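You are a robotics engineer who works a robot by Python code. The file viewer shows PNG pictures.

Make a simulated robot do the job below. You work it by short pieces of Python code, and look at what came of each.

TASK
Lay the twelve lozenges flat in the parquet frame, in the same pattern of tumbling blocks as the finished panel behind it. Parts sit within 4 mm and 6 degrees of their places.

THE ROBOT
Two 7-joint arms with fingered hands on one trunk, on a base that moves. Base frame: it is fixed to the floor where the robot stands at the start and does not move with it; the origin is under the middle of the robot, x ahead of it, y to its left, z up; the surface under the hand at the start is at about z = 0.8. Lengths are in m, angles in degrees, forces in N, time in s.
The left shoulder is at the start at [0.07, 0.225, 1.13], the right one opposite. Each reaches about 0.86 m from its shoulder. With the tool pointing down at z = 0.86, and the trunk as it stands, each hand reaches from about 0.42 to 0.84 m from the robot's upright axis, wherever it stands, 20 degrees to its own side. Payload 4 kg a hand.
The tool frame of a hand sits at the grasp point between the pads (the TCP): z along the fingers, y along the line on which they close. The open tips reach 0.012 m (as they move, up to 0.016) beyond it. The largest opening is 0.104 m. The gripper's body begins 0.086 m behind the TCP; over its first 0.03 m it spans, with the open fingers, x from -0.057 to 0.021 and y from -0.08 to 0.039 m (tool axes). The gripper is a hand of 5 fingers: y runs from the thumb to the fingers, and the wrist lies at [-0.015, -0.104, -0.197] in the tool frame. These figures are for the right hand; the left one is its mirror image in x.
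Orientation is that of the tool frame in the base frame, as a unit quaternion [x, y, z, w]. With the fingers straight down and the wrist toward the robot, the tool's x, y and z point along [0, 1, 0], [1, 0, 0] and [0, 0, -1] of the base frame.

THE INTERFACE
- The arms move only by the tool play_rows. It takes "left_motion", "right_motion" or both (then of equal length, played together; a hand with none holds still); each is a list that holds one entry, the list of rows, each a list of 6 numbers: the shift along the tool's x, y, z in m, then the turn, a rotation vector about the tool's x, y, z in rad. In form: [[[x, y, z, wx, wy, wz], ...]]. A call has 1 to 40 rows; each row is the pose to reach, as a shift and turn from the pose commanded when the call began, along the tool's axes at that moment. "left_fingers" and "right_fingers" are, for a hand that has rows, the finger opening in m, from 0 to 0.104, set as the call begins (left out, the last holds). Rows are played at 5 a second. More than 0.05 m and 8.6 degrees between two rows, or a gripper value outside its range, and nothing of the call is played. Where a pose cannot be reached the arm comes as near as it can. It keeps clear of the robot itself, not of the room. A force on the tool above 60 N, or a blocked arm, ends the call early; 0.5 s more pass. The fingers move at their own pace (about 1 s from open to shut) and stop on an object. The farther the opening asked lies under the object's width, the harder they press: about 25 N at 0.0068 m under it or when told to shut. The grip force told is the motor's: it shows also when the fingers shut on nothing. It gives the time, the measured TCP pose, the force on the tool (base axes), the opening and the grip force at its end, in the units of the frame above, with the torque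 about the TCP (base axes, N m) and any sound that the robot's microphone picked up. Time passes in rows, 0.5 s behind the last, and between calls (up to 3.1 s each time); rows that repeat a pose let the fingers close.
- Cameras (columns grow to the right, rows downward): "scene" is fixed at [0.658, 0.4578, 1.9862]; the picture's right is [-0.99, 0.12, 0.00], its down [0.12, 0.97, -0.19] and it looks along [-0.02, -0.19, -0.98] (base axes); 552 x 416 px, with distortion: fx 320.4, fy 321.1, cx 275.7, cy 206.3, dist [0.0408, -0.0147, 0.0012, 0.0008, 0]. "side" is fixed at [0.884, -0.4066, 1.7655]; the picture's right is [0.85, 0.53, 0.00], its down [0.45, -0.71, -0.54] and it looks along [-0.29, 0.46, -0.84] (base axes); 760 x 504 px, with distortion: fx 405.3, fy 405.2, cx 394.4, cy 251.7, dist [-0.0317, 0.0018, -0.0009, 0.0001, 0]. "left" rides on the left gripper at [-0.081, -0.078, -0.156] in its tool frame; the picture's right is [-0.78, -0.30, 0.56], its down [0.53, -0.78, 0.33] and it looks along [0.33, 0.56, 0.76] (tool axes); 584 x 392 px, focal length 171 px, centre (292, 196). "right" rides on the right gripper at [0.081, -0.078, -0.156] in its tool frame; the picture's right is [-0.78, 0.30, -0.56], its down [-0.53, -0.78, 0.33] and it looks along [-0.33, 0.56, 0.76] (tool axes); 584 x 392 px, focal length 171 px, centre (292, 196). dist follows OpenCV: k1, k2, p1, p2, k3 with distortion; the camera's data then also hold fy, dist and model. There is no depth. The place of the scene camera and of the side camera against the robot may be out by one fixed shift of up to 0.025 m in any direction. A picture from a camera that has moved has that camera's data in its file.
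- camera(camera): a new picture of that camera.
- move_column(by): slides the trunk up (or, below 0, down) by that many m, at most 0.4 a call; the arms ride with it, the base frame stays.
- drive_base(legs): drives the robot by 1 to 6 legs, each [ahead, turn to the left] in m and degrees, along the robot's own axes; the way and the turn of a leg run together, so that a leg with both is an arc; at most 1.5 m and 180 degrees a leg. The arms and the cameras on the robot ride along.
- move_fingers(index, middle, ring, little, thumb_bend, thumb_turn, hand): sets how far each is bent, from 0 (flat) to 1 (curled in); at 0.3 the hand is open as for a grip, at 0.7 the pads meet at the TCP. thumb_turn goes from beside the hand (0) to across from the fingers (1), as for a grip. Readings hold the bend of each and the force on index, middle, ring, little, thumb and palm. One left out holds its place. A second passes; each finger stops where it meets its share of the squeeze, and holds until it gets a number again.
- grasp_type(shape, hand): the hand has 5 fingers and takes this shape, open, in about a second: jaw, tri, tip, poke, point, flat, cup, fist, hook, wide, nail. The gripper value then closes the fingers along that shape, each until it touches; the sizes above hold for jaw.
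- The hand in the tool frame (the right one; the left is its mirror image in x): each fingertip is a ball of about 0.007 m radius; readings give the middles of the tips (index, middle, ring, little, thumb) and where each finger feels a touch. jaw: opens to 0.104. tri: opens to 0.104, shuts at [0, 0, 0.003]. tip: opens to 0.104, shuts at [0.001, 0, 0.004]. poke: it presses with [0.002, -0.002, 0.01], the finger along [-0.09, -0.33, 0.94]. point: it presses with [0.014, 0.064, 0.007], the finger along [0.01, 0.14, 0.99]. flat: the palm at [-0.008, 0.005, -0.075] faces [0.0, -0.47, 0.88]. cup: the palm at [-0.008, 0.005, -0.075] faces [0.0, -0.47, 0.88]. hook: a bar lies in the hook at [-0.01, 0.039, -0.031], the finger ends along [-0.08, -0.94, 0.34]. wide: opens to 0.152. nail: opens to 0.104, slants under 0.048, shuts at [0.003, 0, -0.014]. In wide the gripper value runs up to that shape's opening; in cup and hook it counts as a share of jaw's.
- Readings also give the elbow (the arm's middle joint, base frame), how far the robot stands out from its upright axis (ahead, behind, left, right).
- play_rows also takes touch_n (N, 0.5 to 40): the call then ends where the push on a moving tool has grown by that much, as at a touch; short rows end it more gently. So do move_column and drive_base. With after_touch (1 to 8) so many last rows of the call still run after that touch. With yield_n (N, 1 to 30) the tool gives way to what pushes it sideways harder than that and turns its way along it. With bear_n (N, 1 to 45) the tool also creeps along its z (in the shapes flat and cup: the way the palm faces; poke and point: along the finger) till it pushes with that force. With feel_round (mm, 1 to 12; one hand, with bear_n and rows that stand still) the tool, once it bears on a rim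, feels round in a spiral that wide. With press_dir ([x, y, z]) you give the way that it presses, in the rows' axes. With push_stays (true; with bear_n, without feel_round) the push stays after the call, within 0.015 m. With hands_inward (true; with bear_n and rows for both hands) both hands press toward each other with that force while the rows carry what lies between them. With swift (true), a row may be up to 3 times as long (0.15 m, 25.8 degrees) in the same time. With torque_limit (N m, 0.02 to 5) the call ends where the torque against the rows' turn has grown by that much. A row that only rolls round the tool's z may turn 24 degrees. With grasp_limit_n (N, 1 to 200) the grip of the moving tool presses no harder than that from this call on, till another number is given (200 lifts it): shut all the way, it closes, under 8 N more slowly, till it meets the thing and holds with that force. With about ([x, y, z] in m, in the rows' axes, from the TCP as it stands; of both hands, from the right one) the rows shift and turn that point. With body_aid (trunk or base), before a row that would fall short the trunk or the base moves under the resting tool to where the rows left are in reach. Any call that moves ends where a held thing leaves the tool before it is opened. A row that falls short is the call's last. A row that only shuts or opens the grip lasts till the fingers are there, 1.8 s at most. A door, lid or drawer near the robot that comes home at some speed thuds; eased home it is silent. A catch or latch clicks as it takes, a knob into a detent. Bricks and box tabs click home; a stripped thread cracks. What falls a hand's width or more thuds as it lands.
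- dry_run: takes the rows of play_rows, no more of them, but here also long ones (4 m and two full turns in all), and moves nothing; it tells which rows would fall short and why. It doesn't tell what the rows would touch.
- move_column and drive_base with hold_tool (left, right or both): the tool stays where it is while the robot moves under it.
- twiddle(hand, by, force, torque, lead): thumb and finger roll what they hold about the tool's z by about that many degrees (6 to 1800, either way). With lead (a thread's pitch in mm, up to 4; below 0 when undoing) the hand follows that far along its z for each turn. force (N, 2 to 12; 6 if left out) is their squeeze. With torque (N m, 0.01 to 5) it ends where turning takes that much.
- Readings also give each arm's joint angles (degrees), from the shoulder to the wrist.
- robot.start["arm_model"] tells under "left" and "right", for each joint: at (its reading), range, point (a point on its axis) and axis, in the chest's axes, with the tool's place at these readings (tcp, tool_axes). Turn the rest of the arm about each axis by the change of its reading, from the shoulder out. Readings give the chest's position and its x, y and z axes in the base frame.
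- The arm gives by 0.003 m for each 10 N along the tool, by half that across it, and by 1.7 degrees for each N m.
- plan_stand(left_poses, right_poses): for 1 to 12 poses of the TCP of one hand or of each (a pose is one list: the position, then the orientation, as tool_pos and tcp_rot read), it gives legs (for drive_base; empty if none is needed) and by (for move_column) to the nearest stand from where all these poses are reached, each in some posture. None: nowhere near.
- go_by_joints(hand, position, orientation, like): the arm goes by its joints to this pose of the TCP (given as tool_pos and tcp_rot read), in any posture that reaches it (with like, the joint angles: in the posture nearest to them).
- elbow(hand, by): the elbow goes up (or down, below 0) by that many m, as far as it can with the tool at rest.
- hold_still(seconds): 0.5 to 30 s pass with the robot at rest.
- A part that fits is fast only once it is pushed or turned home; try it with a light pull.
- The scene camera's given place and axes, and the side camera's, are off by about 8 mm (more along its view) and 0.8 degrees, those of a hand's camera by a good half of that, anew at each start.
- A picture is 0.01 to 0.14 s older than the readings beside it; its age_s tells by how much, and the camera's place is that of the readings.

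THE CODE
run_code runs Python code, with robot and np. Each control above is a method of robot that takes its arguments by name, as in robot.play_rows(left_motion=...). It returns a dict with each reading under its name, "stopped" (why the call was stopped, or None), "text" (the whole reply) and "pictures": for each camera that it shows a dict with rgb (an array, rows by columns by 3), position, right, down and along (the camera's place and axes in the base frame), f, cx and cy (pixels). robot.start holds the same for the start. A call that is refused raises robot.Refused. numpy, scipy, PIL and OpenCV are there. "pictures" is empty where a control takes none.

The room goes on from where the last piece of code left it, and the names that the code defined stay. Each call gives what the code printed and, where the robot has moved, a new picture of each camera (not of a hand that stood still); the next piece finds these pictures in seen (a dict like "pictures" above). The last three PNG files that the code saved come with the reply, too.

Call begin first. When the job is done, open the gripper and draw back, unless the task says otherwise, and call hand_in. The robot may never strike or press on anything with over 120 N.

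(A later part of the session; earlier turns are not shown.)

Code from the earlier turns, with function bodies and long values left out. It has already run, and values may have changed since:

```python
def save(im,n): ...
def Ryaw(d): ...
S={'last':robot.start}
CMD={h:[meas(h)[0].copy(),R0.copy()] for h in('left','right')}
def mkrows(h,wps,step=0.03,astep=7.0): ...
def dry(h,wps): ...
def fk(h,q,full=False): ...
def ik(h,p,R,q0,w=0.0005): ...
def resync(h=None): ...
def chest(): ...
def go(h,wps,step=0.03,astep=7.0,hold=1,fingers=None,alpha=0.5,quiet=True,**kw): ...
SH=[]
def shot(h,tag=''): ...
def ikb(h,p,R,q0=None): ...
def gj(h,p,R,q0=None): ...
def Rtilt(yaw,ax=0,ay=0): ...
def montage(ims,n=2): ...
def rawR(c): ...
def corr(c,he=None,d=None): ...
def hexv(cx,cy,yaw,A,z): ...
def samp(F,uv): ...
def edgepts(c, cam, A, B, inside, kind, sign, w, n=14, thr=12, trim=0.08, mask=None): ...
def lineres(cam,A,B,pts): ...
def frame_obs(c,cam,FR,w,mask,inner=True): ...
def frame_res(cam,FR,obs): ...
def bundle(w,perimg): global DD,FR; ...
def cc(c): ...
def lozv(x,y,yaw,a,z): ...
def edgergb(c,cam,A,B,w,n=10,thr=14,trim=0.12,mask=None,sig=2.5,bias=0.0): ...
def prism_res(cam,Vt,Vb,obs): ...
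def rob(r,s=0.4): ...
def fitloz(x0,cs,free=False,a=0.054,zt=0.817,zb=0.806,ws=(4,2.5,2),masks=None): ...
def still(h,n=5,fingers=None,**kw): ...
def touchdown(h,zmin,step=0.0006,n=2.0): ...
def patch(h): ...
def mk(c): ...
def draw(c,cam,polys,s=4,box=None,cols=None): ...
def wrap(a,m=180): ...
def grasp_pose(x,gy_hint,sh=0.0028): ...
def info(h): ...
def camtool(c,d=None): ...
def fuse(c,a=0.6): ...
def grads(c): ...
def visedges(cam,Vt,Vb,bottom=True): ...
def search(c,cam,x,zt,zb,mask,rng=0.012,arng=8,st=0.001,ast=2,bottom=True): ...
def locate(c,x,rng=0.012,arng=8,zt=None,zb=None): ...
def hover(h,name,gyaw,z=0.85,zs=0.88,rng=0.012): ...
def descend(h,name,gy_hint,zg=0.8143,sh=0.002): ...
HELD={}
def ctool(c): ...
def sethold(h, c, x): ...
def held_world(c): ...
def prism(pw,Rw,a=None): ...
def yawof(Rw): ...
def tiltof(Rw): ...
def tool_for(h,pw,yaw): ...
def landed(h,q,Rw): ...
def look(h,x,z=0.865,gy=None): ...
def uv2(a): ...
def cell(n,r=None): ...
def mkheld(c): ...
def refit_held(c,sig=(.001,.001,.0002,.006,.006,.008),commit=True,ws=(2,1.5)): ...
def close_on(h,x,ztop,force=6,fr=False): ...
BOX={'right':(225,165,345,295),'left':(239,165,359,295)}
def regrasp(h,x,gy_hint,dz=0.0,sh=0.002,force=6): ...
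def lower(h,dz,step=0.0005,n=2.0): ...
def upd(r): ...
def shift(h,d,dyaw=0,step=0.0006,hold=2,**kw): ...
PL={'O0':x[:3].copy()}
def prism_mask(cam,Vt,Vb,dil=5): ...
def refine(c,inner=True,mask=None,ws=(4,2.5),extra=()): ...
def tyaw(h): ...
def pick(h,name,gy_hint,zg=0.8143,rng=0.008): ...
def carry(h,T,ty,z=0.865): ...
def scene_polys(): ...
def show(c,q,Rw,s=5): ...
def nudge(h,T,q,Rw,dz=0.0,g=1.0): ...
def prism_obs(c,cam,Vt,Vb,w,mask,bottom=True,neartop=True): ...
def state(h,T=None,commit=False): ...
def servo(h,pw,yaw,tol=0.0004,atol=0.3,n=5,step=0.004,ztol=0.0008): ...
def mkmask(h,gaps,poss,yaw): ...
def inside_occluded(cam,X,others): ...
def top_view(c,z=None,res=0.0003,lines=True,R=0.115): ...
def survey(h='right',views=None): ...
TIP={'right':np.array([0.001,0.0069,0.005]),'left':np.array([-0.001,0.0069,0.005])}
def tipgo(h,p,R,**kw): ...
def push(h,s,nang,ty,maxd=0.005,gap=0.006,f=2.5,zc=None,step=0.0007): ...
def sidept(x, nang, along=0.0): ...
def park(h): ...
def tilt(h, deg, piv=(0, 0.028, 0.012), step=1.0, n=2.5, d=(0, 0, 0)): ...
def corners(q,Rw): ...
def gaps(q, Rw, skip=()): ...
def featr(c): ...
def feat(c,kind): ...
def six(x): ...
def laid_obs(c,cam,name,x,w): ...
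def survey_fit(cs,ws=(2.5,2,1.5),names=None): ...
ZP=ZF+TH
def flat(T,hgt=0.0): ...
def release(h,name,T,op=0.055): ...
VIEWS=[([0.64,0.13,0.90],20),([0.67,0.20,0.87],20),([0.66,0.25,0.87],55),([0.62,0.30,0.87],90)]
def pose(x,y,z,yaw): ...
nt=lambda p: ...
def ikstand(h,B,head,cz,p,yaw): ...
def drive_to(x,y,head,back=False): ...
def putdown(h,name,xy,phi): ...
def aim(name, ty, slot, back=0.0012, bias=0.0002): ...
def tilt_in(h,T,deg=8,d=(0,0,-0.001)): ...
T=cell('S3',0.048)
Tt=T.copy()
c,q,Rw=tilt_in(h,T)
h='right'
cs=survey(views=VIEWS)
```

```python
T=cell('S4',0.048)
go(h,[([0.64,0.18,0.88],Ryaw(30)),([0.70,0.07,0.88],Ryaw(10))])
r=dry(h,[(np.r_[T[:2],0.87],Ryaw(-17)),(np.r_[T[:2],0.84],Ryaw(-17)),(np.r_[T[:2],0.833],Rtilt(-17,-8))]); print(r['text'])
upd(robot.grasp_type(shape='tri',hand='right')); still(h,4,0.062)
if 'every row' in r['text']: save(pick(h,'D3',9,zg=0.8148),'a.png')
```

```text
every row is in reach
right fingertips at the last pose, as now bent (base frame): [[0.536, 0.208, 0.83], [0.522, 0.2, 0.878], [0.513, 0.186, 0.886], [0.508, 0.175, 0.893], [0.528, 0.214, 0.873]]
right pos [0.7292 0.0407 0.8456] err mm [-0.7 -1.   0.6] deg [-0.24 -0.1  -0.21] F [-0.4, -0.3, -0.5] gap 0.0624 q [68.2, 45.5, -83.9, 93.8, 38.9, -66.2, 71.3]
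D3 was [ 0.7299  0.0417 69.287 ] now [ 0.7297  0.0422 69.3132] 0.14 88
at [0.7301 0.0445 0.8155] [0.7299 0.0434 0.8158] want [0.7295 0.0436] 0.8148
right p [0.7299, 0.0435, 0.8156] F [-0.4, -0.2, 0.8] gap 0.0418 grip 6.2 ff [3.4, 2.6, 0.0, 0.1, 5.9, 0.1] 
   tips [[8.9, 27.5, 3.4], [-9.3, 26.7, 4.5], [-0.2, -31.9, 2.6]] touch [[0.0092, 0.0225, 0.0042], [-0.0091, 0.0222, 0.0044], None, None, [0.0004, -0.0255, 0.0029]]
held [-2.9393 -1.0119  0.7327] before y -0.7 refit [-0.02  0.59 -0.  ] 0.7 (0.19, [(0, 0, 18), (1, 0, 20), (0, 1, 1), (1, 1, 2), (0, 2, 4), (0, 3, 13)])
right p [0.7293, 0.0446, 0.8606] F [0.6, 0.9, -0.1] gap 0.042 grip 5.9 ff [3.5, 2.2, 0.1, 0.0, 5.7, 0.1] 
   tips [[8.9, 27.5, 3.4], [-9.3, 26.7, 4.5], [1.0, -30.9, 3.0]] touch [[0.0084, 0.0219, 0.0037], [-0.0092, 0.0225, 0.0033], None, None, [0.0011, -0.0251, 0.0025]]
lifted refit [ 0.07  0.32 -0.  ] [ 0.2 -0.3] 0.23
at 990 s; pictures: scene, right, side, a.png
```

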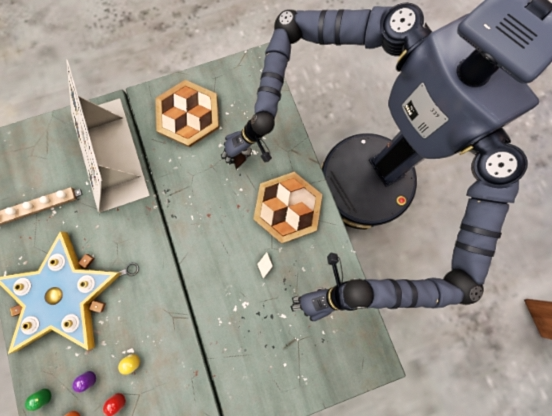

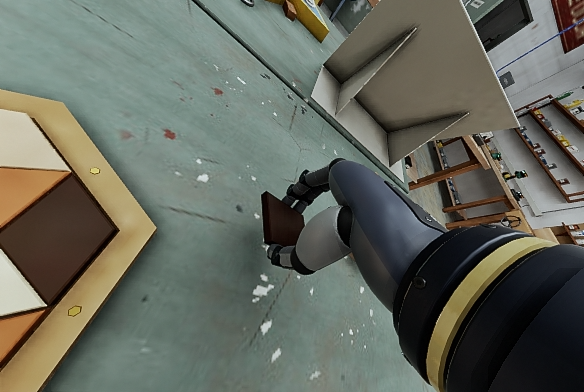

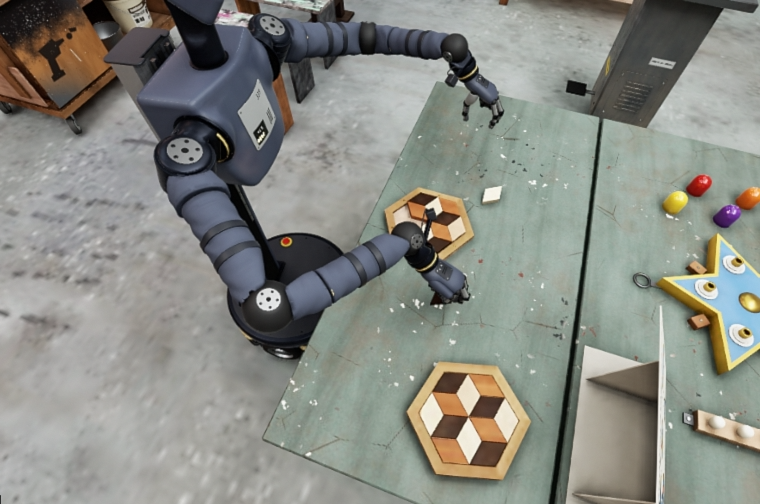

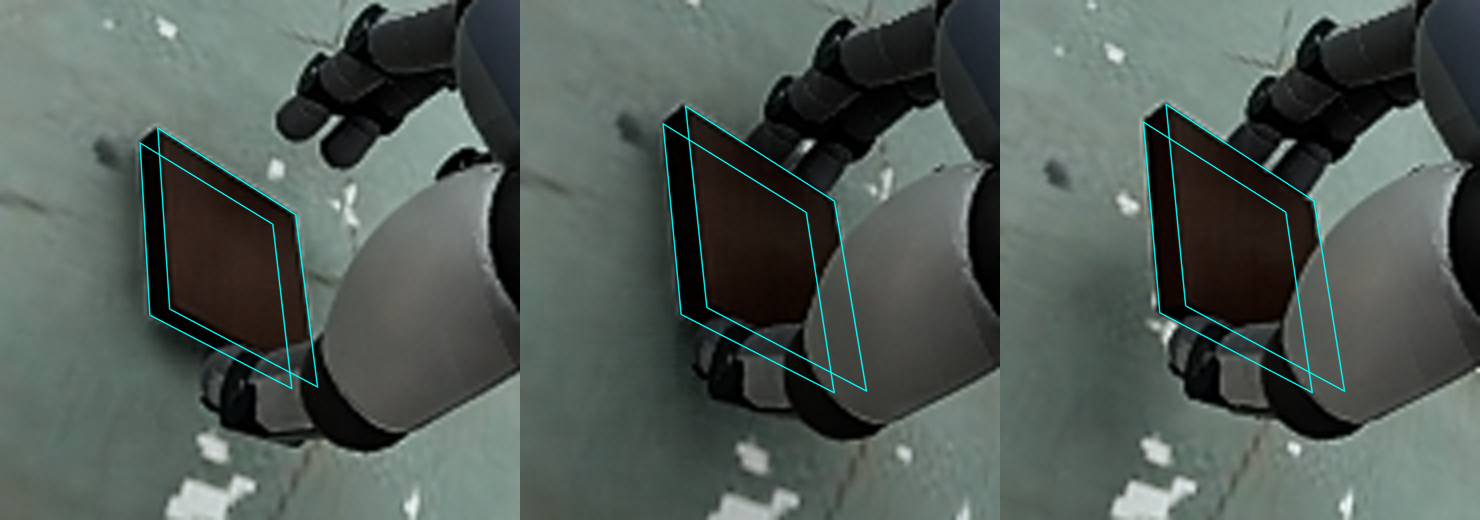

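```python
go(h,[([0.68,0.07,0.87],Ryaw(0))],step=0.02,astep=5); c=shot(h)
for i in range(2): print(refit_held(c)[2:],HELD[h]['p'])
im0=draw(c,cc(c),prism(*held_world(c)),s=6,box=BOX[h])
Tt=aim('S4',-17,('O4','S3'),back=-0.0004,bias=0.0002)
carry(h,Tt,-17)
c=SH[-1]; print(refit_held(c,commit=False)[2:])
c,q,Rw=servo(h,[Tt[0],Tt[1],ZP+0.0175],Tt[2],step=0.006,tol=0.0005,atol=0.3,n=7); print(corners(q,Rw),gaps(q,Rw)); info(h)
save(np.hstack([im0,show(c,q,Rw,6)]),'b.png')
```

```text
(array([ 0.0001, -0.    , -0.    ,  0.0019, -0.0004, -0.0022]), (0.12, [(0, 0, 18), (1, 0, 20), (0, 1, 2), (1, 1, 2), (0, 2, 5), (0, 3, 15)])) [-0.0027 -0.0008  0.0007]
(array([-0.    ,  0.    , -0.    ,  0.0015, -0.0002, -0.0009]), (0.12, [(0, 0, 18), (1, 0, 20), (0, 1, 2), (1, 1, 2), (0, 2, 5), (0, 3, 15)])) [-0.0027 -0.0008  0.0007]
aim S4 normal -77 {'O4': 1.3, 'S0': 3.24, 'S1': 2.55, 'S5': 2.26, 'S2': 2.98, 'S3': 1.7, 'wall': 1.4}
right pos [0.5374 0.2104 0.8654] err mm [ 0.9  1.3 -0.3] deg [-0.07  0.09 -0.24] F [-0.4, -0.6, -0.4] gap 0.0421 q [69.4, 10.1, -88.6, 96.9, 37.9, -110.6, 119.5]
tool yaw -17.078040866013794
(array([-0.0004, -0.0001, -0.    , -0.0009,  0.0002,  0.003 ]), (0.15, [(0, 0, 19), (1, 0, 20), (0, 1, 1), (1, 1, 2), (0, 2, 4), (0, 3, 16)]))
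 err [-0.05 -0.47  0.18] -0.22 tilt [-0.4 -0.6] (refit [-0.26  0.04 -0.01] 0.22 0.13 ) frame (0.03, 68) F [0.7, 0.3, -0.4]
[18.2 17.8 17.1 17.6] {'O4': 1.13, 'S0': 3.22, 'S1': 2.26, 'S5': 1.96, 'S2': 3.17, 'S3': 1.98, 'wall': 1.22}
right p [0.5354, 0.2088, 0.8413] F [0.7, 0.3, -0.4] gap 0.0421 grip 6.4 ff [3.5, 2.6, 0.1, 0.0, 6.0, 0.0] 
   tips [[8.9, 27.5, 3.4], [-9.3, 26.7, 4.5], [-0.6, -31.1, 2.9]] touch [[0.0087, 0.021, 0.0035], [-0.0084, 0.0221, 0.0045], None, None, [0.0011, -0.0244, 0.0032]]
at 996 s; pictures: scene, right, side, b.png
```

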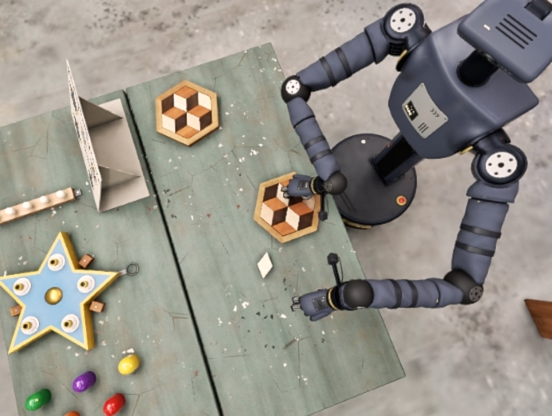

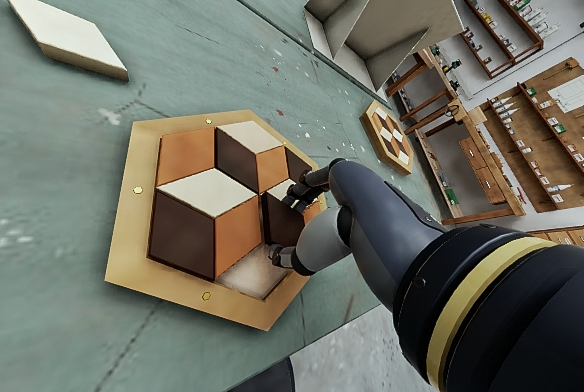

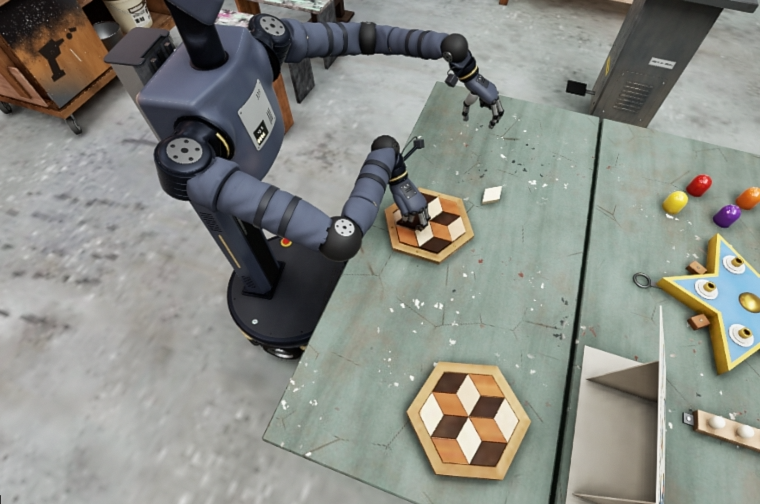

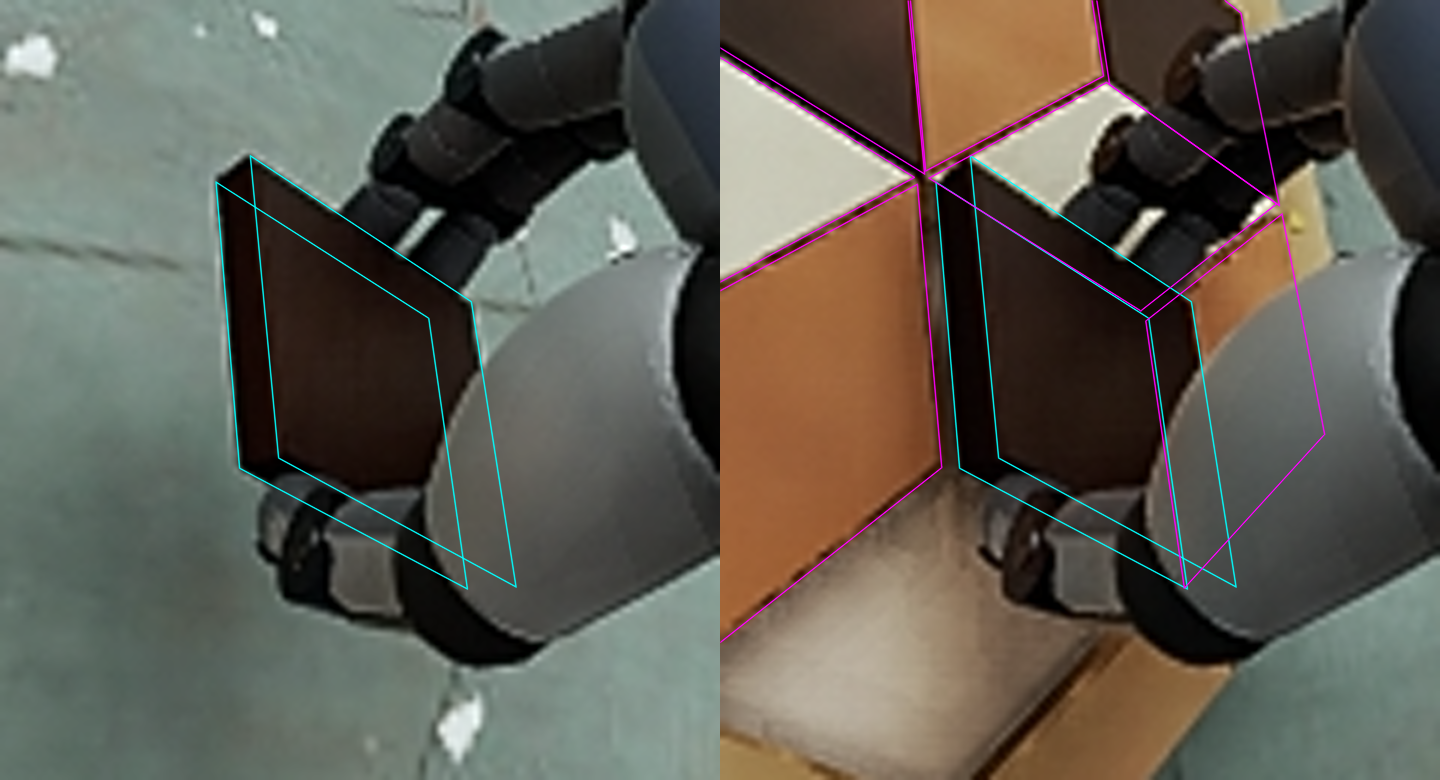

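```python
c,q,Rw=tilt_in(h,T,deg=6,d=(0,0.0003,-0.0015)); save(show(c,q,Rw,6),'a.png')
```

```text
right p [0.5335, 0.2101, 0.838] F [-0.3, -0.6, -0.2] gap 0.0421 grip 6.2 ff [3.4, 2.6, 0.1, 0.1, 6.0, 0.1] 
   tips [[8.9, 27.5, 3.4], [-9.3, 26.7, 4.5], [-0.6, -31.1, 2.9]] touch [[0.0089, 0.0227, 0.0038], [-0.0087, 0.0224, 0.0043], None, None, [0.0001, -0.0251, 0.003]]
piece [0.5322 0.2077] yaw 43.02 height 13.30 tilt [-5.9  1.1] (refit [-0.33 -0.05 -0.  ] 0.41 res 0.19) frame (0.05, 51) | off [-2.35  1.19] 0.02
[16.3 11.1 10.5 15.7] {'O4': 2.14, 'S0': 4.58, 'S1': 3.89, 'S5': 3.59, 'S2': 3.52, 'S3': 0.9, 'wall': 1.03}
STOPPED: stopped in row 15 (right hand): the force on the tool changed by as much as was asked; the
right p [0.5347, 0.2095, 0.8336] F [0.0, 0.4, 1.0] gap 0.0421 grip 6.2 ff [3.5, 3.6, 0.0, 0.0, 6.1, 0.0] 
   tips [[8.9, 27.5, 3.4], [-9.3, 26.7, 4.5], [-0.6, -31.1, 2.9]] touch [[0.0092, 0.0215, 0.0039], [-0.009, 0.0221, 0.0055], None, None, [0.0001, -0.0251, 0.0026]]
piece [0.5333 0.2067] yaw 43.07 height 9.17 tilt [-5.9  1.2] (refit [-0.39 -0.31 -0.02] 0.45 res 0.23) frame (0.03, 51) | off [-1.26  0.24] 0.07
[12.1  7.   6.4 11.5] {'O4': 0.95, 'S0': 3.44, 'S1': 2.62, 'S5': 2.33, 'S2': 3.39, 'S3': 2.08, 'wall': 1.17}
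at 1002 s; pictures: scene, right, side, a.png
```

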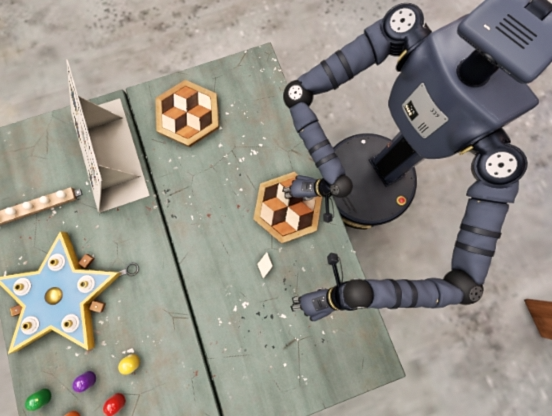

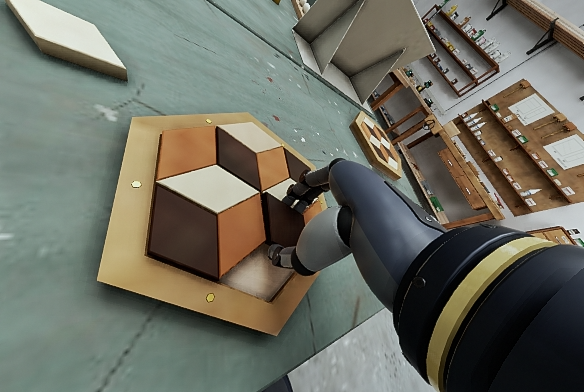

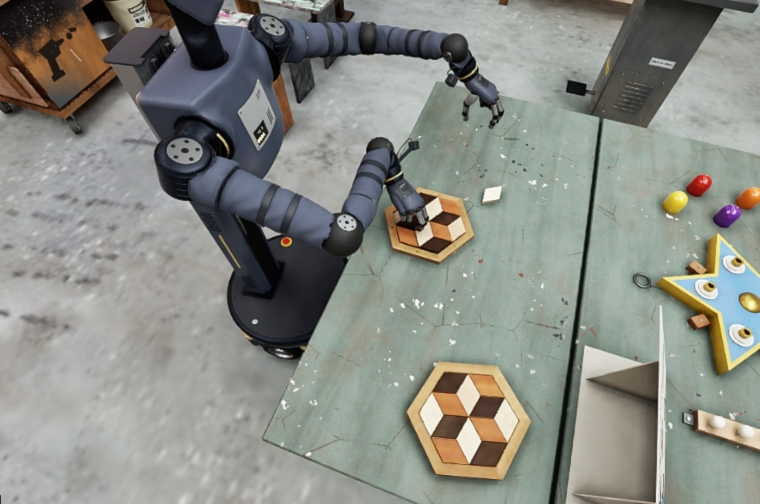

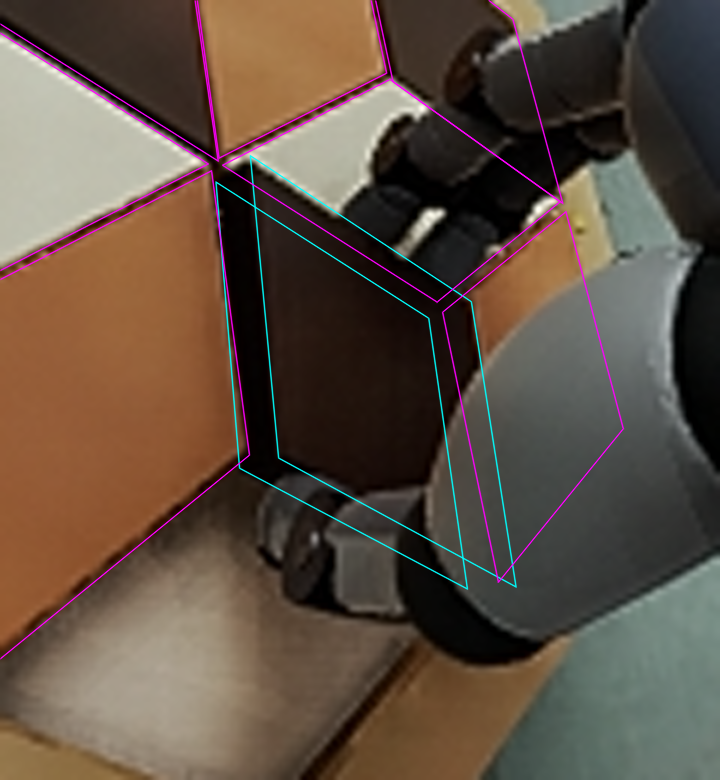

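```python
shift(h,[0.0005,0.0005,0.0003]); save(release(h,'S4',T),'a.png')
go(h,[([0.60,0.19,0.89],Ryaw(10))]); upd(robot.grasp_type(shape='poke',hand='right'))
cs=survey(views=[([0.58,0.16,0.88],20)]+VIEWS)
save(np.hstack([top_view(cs[0]),top_view(cs[4],lines=False)]),'b.png')
print(gaps(*flat(cell('O3',0.083))))
```

```text
right p [0.536, 0.2088, 0.8335] F [-0.7, 1.1, -0.6] gap 0.0553 grip 0.0 ff [0.1, 0.0, 0.0, 0.0, 0.0, 0.1] 
   tips [[9.3, 34.3, 4.9], [-8.2, 34.9, 4.4], [0.1, -35.9, 3.8]] touch None
(0.05, 68) (0.04, 69) (0.04, 44) (0.07, 54) (0.06, 49) 
O0 radial  0.06 tang  0.35 yaw  0.40 res 0.23 359  corner heights [-1.2  0.6  0.5 -1.3]
O5 radial -0.36 tang -0.02 yaw  0.11 res 0.08 143  corner heights [-1.  -1.2 -1.4 -1.2]
O2 radial -0.41 tang -0.03 yaw -0.04 res 0.06 122  corner heights [-1.  -0.7 -0.4 -0.6]
O1 radial  0.62 tang -1.54 yaw -0.10 res 0.14 339  corner heights [ 1.8  0.1 -2.7 -1. ]
O4 radial -0.34 tang  0.26 yaw -0.22 res 0.22 294  corner heights [-1.4  0.8  0.1 -2.1]
S0 radial  1.80 tang  1.13 yaw  0.16 res 0.23 351  corner heights [-3.8 -3.7  1.2  1.1]
S1 radial  0.59 tang -1.00 yaw  0.51 res nan 0  corner heights [0. 0. 0. 0.]
S5 radial -0.25 tang  1.52 yaw  0.27 res 0.17 396  corner heights [-0.4 -0.5 -0.3 -0.2]
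S2 radial  0.63 tang -1.16 yaw  0.35 res 0.17 400  corner heights [-0.5  0.7  0.3 -0.9]
S3 radial -0.25 tang -1.45 yaw  0.04 res 0.42 371  corner heights [-1.3  0.5 -0.9 -2.8]
S4 radial -0.22 tang  0.40 yaw -1.77 res 0.10 90  corner heights [-1.3 -0.4 -0.3 -1.3]
{'O2': 1.85, 'O4': 1.99, 'S3': 2.47, 'S4': 0.33, 'wall': 0.44}
at 1017 s; pictures: scene, right, side, a.png, b.png
```

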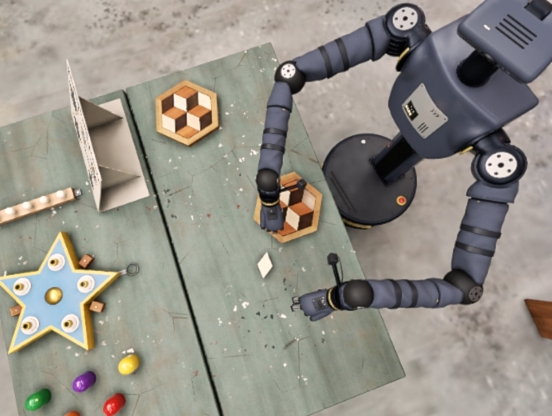

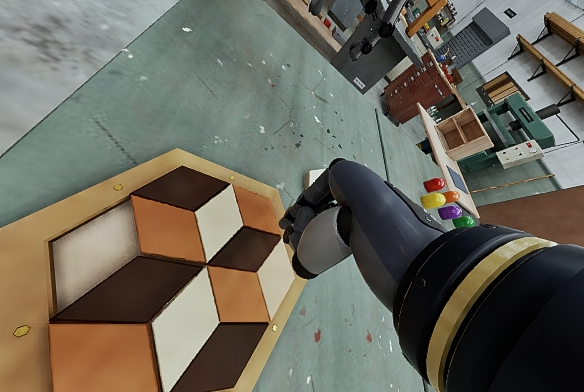

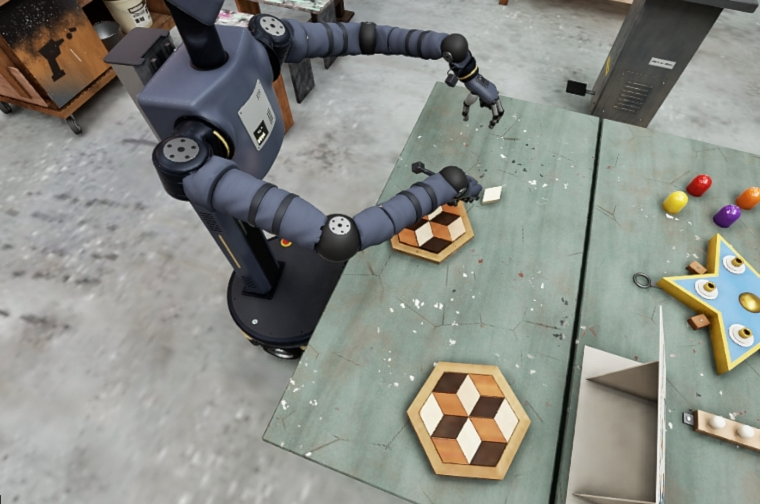

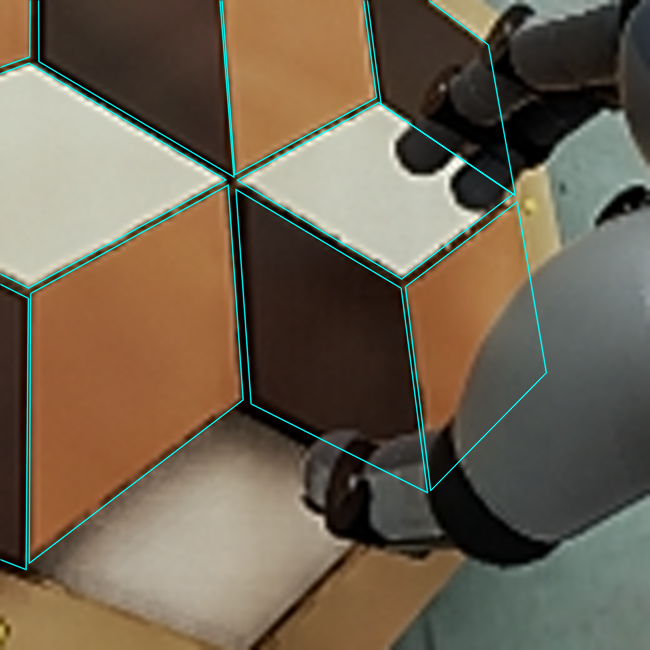

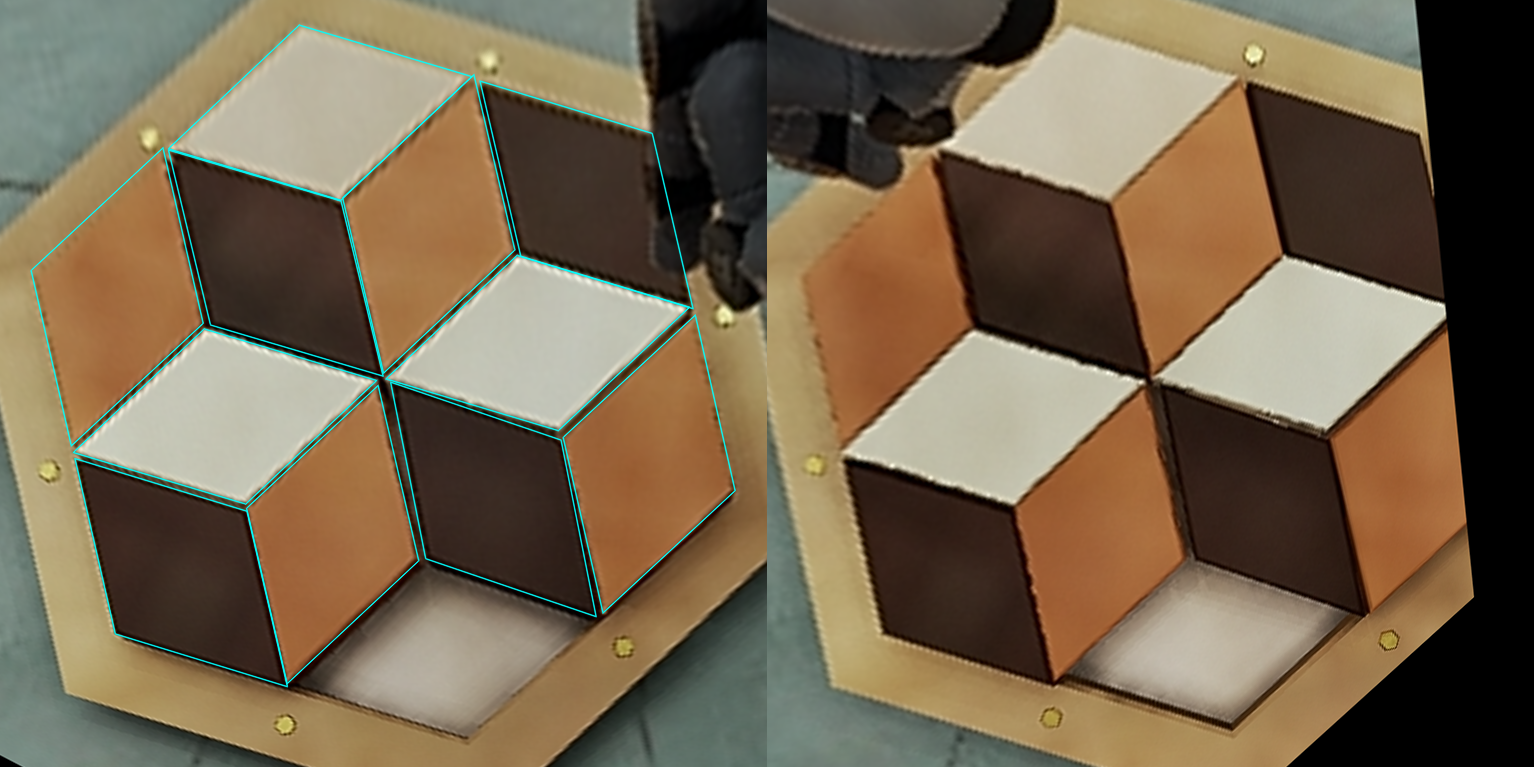

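```python
TIP[h]=np.array(S['last'][h+'_fingertips'][0])
push(h,sidept(PL['S4'],-17,-0.006),-17,40,maxd=0.006,f=2.0)
go(h,[(np.r_[CMD[h][0][:2],0.88],CMD[h][1])])
PL['S4']=cell('S4',0.048); PL['S4'][:2]+=0.001*uv2(-17)
cs=survey(views=[([0.58,0.16,0.88],20)]+VIEWS)
save(np.hstack([top_view(cs[0]),top_view(cs[4],lines=False)]),'b.png')
print(gaps(*flat(cell('O3',0.083))))
```

```text
STOPPED: stopped in row 16 (right hand): the force on the tool changed by as much as was asked; the
push -17 tip beyond first side mm 0.6 F [-0.1, -0.6, 0.6] 0.6 [-0.0026, 0.0074, 0.003]
(0.04, 70) (0.04, 70) (0.03, 44) (0.08, 56) (0.03, 49) 
O0 radial  0.13 tang  0.30 yaw  0.33 res 0.24 361  corner heights [-1.1  0.6  0.4 -1.3]
O5 radial -0.34 tang  0.02 yaw  0.04 res 0.07 148  corner heights [-0.4 -1.  -1.4 -0.9]
O2 radial -0.40 tang -0.03 yaw -0.06 res 0.06 122  corner heights [-0.7 -0.4 -0.2 -0.4]
O1 radial  0.65 tang -1.57 yaw -0.06 res 0.15 338  corner heights [ 1.8  0.4 -2.4 -1. ]
O4 radial -0.29 tang  0.37 yaw -0.16 res 0.22 294  corner heights [-1.5  0.8  0.2 -2.2]
S0 radial  1.90 tang  1.17 yaw  0.17 res 0.24 344  corner heights [-3.6 -3.9  1.2  1.6]
S1 radial  0.59 tang -1.00 yaw  0.51 res nan 0  corner heights [0. 0. 0. 0.]
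S5 radial -0.23 tang  1.63 yaw  0.17 res 0.13 398  corner heights [-0.4 -0.2 -0.5 -0.6]
S2 radial  0.60 tang -1.20 yaw  0.38 res 0.17 400  corner heights [-0.6  0.7  0.4 -0.8]
S3 radial -0.34 tang -1.42 yaw -0.13 res 0.42 371  corner heights [-1.2  0.7 -0.9 -2.8]
S4 radial -1.13 tang  1.96 yaw -0.01 res 0.05 90  corner heights [-0.5 -0.  -0.2 -0.7]
{'O2': 1.88, 'O4': 2.1, 'S3': 2.48, 'S4': 3.37, 'wall': 0.44}
at 1035 s; pictures: scene, side, b.png
```

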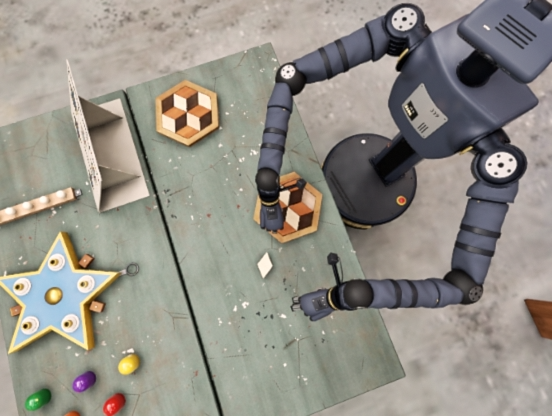

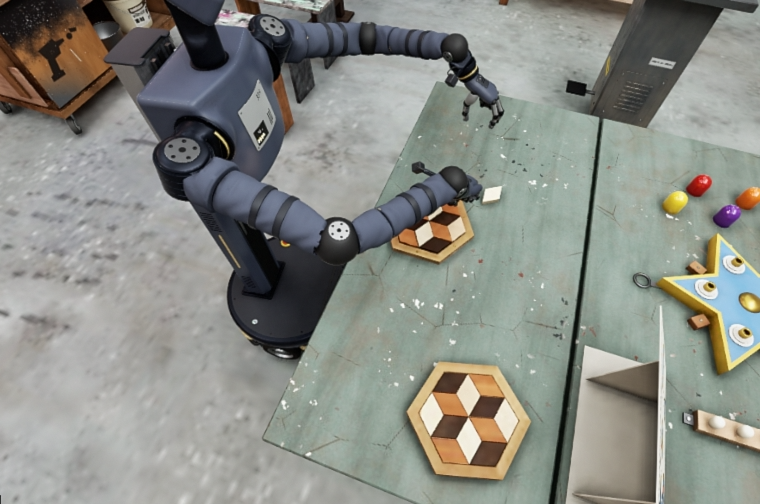

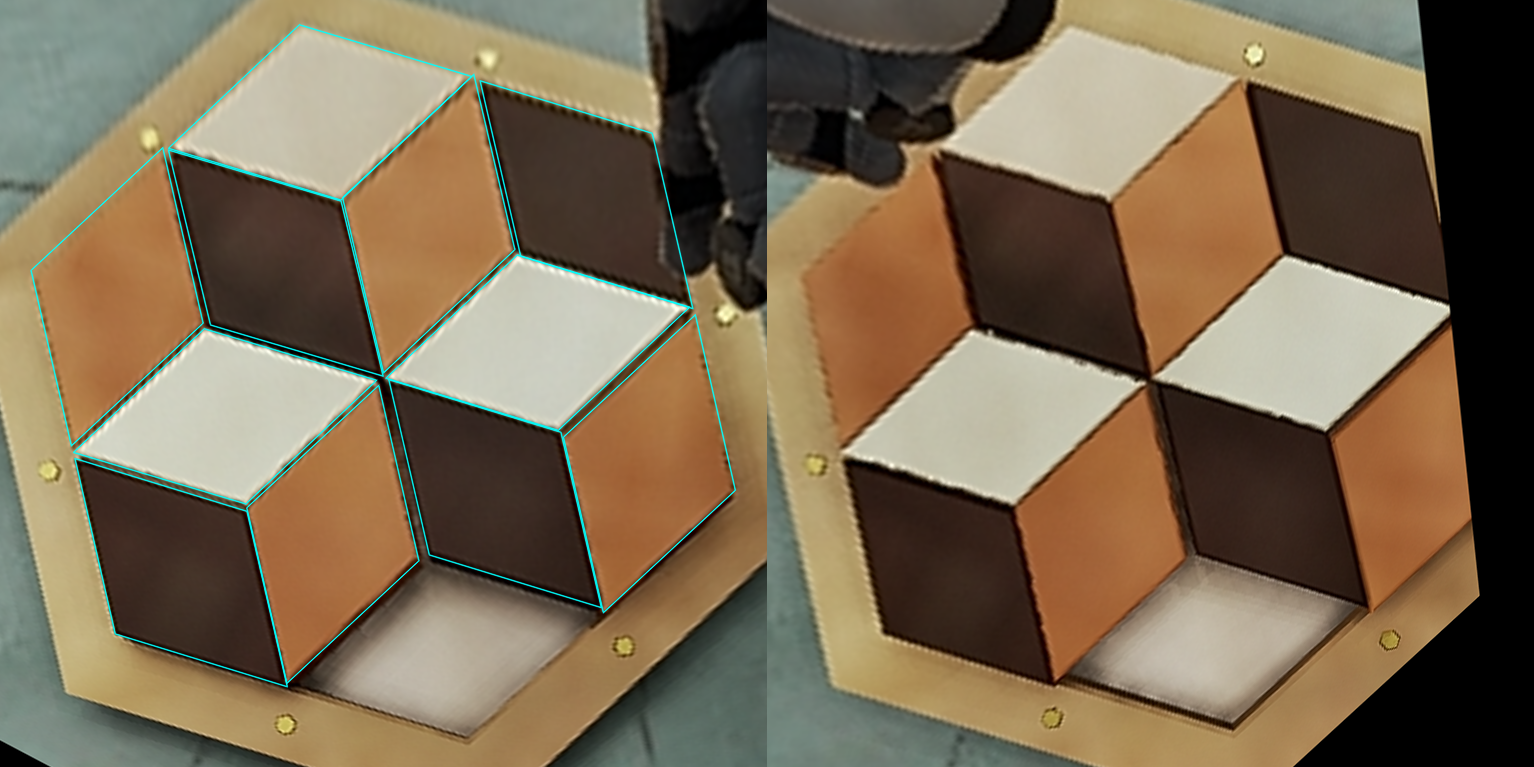

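```python
park('right'); h='left'
save(pick(h,'W2',-44,zg=0.8150),'a.png')
T=cell('O3',0.083); Tt=cell('O3',0.0816); Tt[:2]+=0.0003*uv2(283); print(gaps(*flat(Tt)))
carry(h,Tt,-17)
c=SH[-1]; print(refit_held(c,commit=False)[2:])
c,q,Rw=servo(h,[Tt[0],Tt[1],ZP+0.0175],Tt[2],step=0.006,tol=0.0005,atol=0.3,n=7); print(corners(q,Rw),gaps(q,Rw))
c,q,Rw=tilt_in(h,T,deg=5,d=(0,0,-0.0015)); save(show(c,q,Rw,6),'b.png')
```

```text
left hand would fall short: row 3 (row 3: joint 4 at its end (1 is at the shoulder); short by 0.022 m and 0.0 degrees; the last pose is in reach with the trunk moved by -0.05 m; with body_aid the robot looks for a place from which the rows are in reach)
left fingertips at the last pose, as now bent (base frame): [[0.699, 0.404, 0.811], [0.712, 0.417, 0.811], [0.691, 0.46, 0.87], [0.698, 0.469, 0.877], [0.65, 0.465, 0.812]]
Traceback (most recent call last):
  File "code80", line 3, in <module>
    save(pick(h,'W2',-44,zg=0.8150),'a.png')
         ~~~~^^^^^^^^^^^^^^^^^^^^^^
  File "code31", line 27, in pick
    if 'every row' not in r['text']: print(r['text']); raise RuntimeError('reach')
                                                       ^^^^^^^^^^^^^^^^^^^^^^^^^^^
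RuntimeError: reach
at 1038 s; pictures: scene, right, side
```

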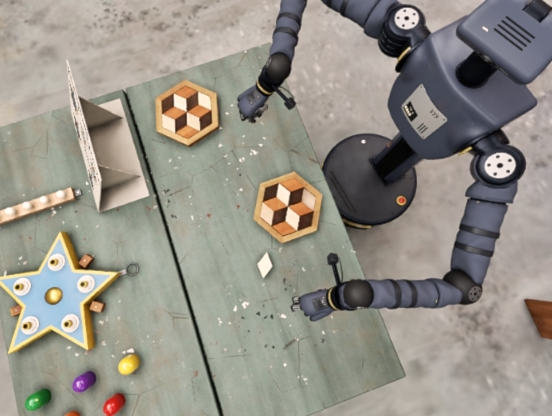

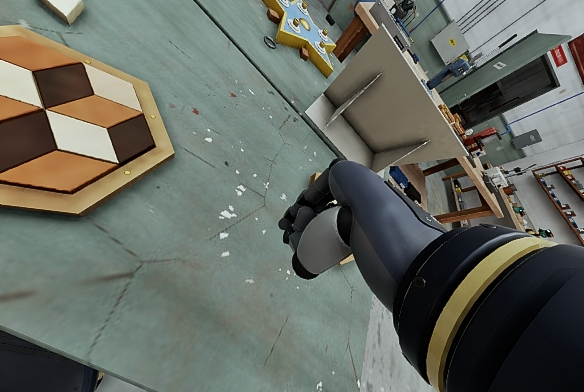

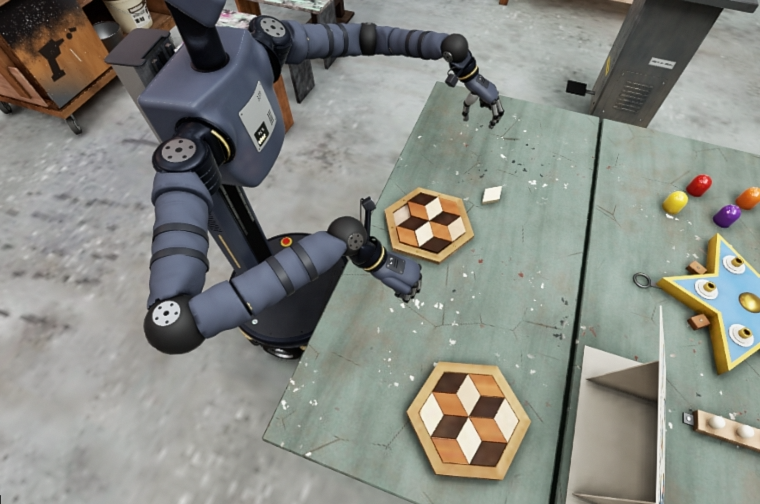

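```python
r=upd(robot.move_column(by=-0.07)); resync(); print(r['chest position'],r['left_tool_pos'],r['right_tool_pos'])
for k in CMD: CMD[k][1]=Ryaw(tyaw(k))
go('right',[([0.68,-0.06,0.94],Ryaw(23))])
save(pick(h,'W2',-44,zg=0.8150),'a.png')
T=cell('O3',0.083); Tt=cell('O3',0.0816); Tt[:2]+=0.0003*uv2(283); print(gaps(*flat(Tt)))
carry(h,Tt,-17)
c=SH[-1]; print(refit_held(c,commit=False)[2:])
c,q,Rw=servo(h,[Tt[0],Tt[1],ZP+0.0175],Tt[2],step=0.006,tol=0.0005,atol=0.3,n=7); print(corners(q,Rw),gaps(q,Rw))
c,q,Rw=tilt_in(h,T,deg=5,d=(0,0,-0.0015)); save(show(c,q,Rw,6),'b.png')
```

```text
[0.0648, 0.0288, 1.1148] [0.5505, 0.5513, 0.8911] [0.6563, -0.0483, 0.8923]
left pos [0.6807 0.4386 0.8426] err mm [ 0.9 -1.4 -2.4] deg [-0.32 -0.13  0.01] F [-0.2, -0.9, 0.3] gap 0.0621 q [74.6, 12.3, -48.9, 26.8, 82.3, -73.2, -62.4]
W2 was [ 0.6798  0.44   75.8032] now [ 0.6795  0.4407 75.2858] 0.18 80
at [0.6801 0.4398 0.8161] [0.6781 0.4393 0.8152] want [0.6788 0.4394] 0.815
left p [0.678, 0.4394, 0.8152] F [0.2, 0.7, -0.4] gap 0.042 grip 6.2 ff [3.1, 3.0, 0.1, 0.0, 6.0, 0.0] 
   tips [[-9.0, 26.9, 3.8], [9.3, 26.9, 4.2], [0.4, -30.7, 2.3]] touch [[-0.0089, 0.0227, 0.0043], [0.0096, 0.0223, 0.0037], None, None, [0.0001, -0.0252, 0.0029]]
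held [ 1.296  -0.7794  1.0489] before y -0.5 refit [ 0.49  0.62 -0.  ] 0.29 (0.24, [(0, 0, 1), (1, 0, 2), (0, 1, 20), (1, 1, 20), (0, 2, 20), (0, 3, 3)])
left p [0.678, 0.4391, 0.8618] F [0.1, -0.2, 0.3] gap 0.0421 grip 6.4 ff [3.1, 3.0, 0.0, 0.0, 6.1, 0.0] 
   tips [[-9.0, 26.9, 3.8], [9.3, 26.9, 4.2], [0.4, -30.7, 2.3]] touch [[-0.0088, 0.0219, 0.0037], [0.0089, 0.0218, 0.0047], None, None, [-0.0006, -0.0252, 0.003]]
lifted refit [ 0.18  0.22 -0.  ] [-0.2  0. ] 0.15
{'O2': 2.18, 'O4': 1.68, 'S3': 1.42, 'S4': 2.0, 'wall': 1.5}
left pos [0.4894 0.2193 0.8677] err mm [-1.1  0.5  1.6] deg [-0.14  0.18  0.57] F [0.9, -0.6, -0.5] gap 0.0418 q [54.7, 30.0, -60.0, 120.8, 45.5, -82.9, 34.9]
tool yaw -17.404372749361926
(array([ 0.0001,  0.    ,  0.    ,  0.0011, -0.0001, -0.0022]), (0.11, [(1, 0, 3), (0, 1, 20), (1, 1, 18), (0, 2, 20), (0, 3, 3)]))
 err [-0.55 -0.77  0.32] -0.05 tilt [-0.1 -0.4] (refit [ 0.07 -0.12  0.  ] -0.13 0.14 ) frame (0.08, 31) F [0.7, -0.4, 0.5]
 err [-0.54 -0.12  0.13] 0.27 tilt [ 0.1 -0.4] (refit [ 0.1  -0.17 -0.01] -0.12 0.15 ) frame (0.07, 31) F [-1.0, 0.5, -0.8]
 err [ 0.01 -0.19 -0.21] 0.27 tilt [ 0.1 -0.4] (refit [ 0.01 -0.1  -0.  ] -0.08 0.18 ) frame (0.06, 31) F [0.1, 0.1, -0.9]
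[17.6 17.3 17.  17.3] {'O2': 2.27, 'O4': 1.6, 'S3': 1.42, 'S4': 1.79, 'wall': 1.37}
left p [0.4905, 0.2186, 0.837] F [0.0, 0.3, -0.2] gap 0.0421 grip 5.5 ff [2.6, 3.2, 0.0, 0.0, 5.9, 0.0] 
   tips [[-10.5, 27.0, 3.8], [9.3, 26.9, 4.2], [0.4, -30.7, 2.3]] touch [[-0.0098, 0.0224, 0.004], [0.0094, 0.0226, 0.0045], None, None, [0.0002, -0.0252, 0.0031]]
piece [0.4907 0.2201] yaw 102.74 height 12.37 tilt [-4.7  1.5] (refit [ 0.15 -0.32  0.01] -0.13 res 0.12) frame (0.08, 30) | off [ 1.95 -0.41] -0.26
[10.4 10.4 14.5 14.4] {'O2': 3.4, 'O4': 0.55, 'S3': 0.67, 'S4': 0.19, 'wall': 2.03}
STOPPED: stopped in row 12 (left hand): the force on the tool changed by as much as was asked; the 
left p [0.4902, 0.2172, 0.8341] F [0.6, 0.2, 1.5] gap 0.0419 grip 6.0 ff [3.6, 3.2, 0.0, 0.0, 5.7, 0.0] 
   tips [[-9.1, 26.4, 3.5], [10.2, 26.7, 3.2], [-0.3, -31.5, 1.8]] touch [[-0.0104, 0.0242, 0.0074], [0.0085, 0.0218, 0.0028], None, None, [-0.0009, -0.0243, 0.0026]]
piece [0.4893 0.2207] yaw 102.74 height 9.84 tilt [-4.6  1.6] (refit [-0.07 -0.39  0.  ] 0.09 res 0.23) frame (0.05, 30) | off [0.5  0.13] -0.26
[ 7.8  7.9 12.  11.8] {'O2': 2.57, 'O4': 1.39, 'S3': 1.39, 'S4': 1.74, 'wall': 1.32}
at 1063 s; pictures: scene, right, left, side, a.png, b.png
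```

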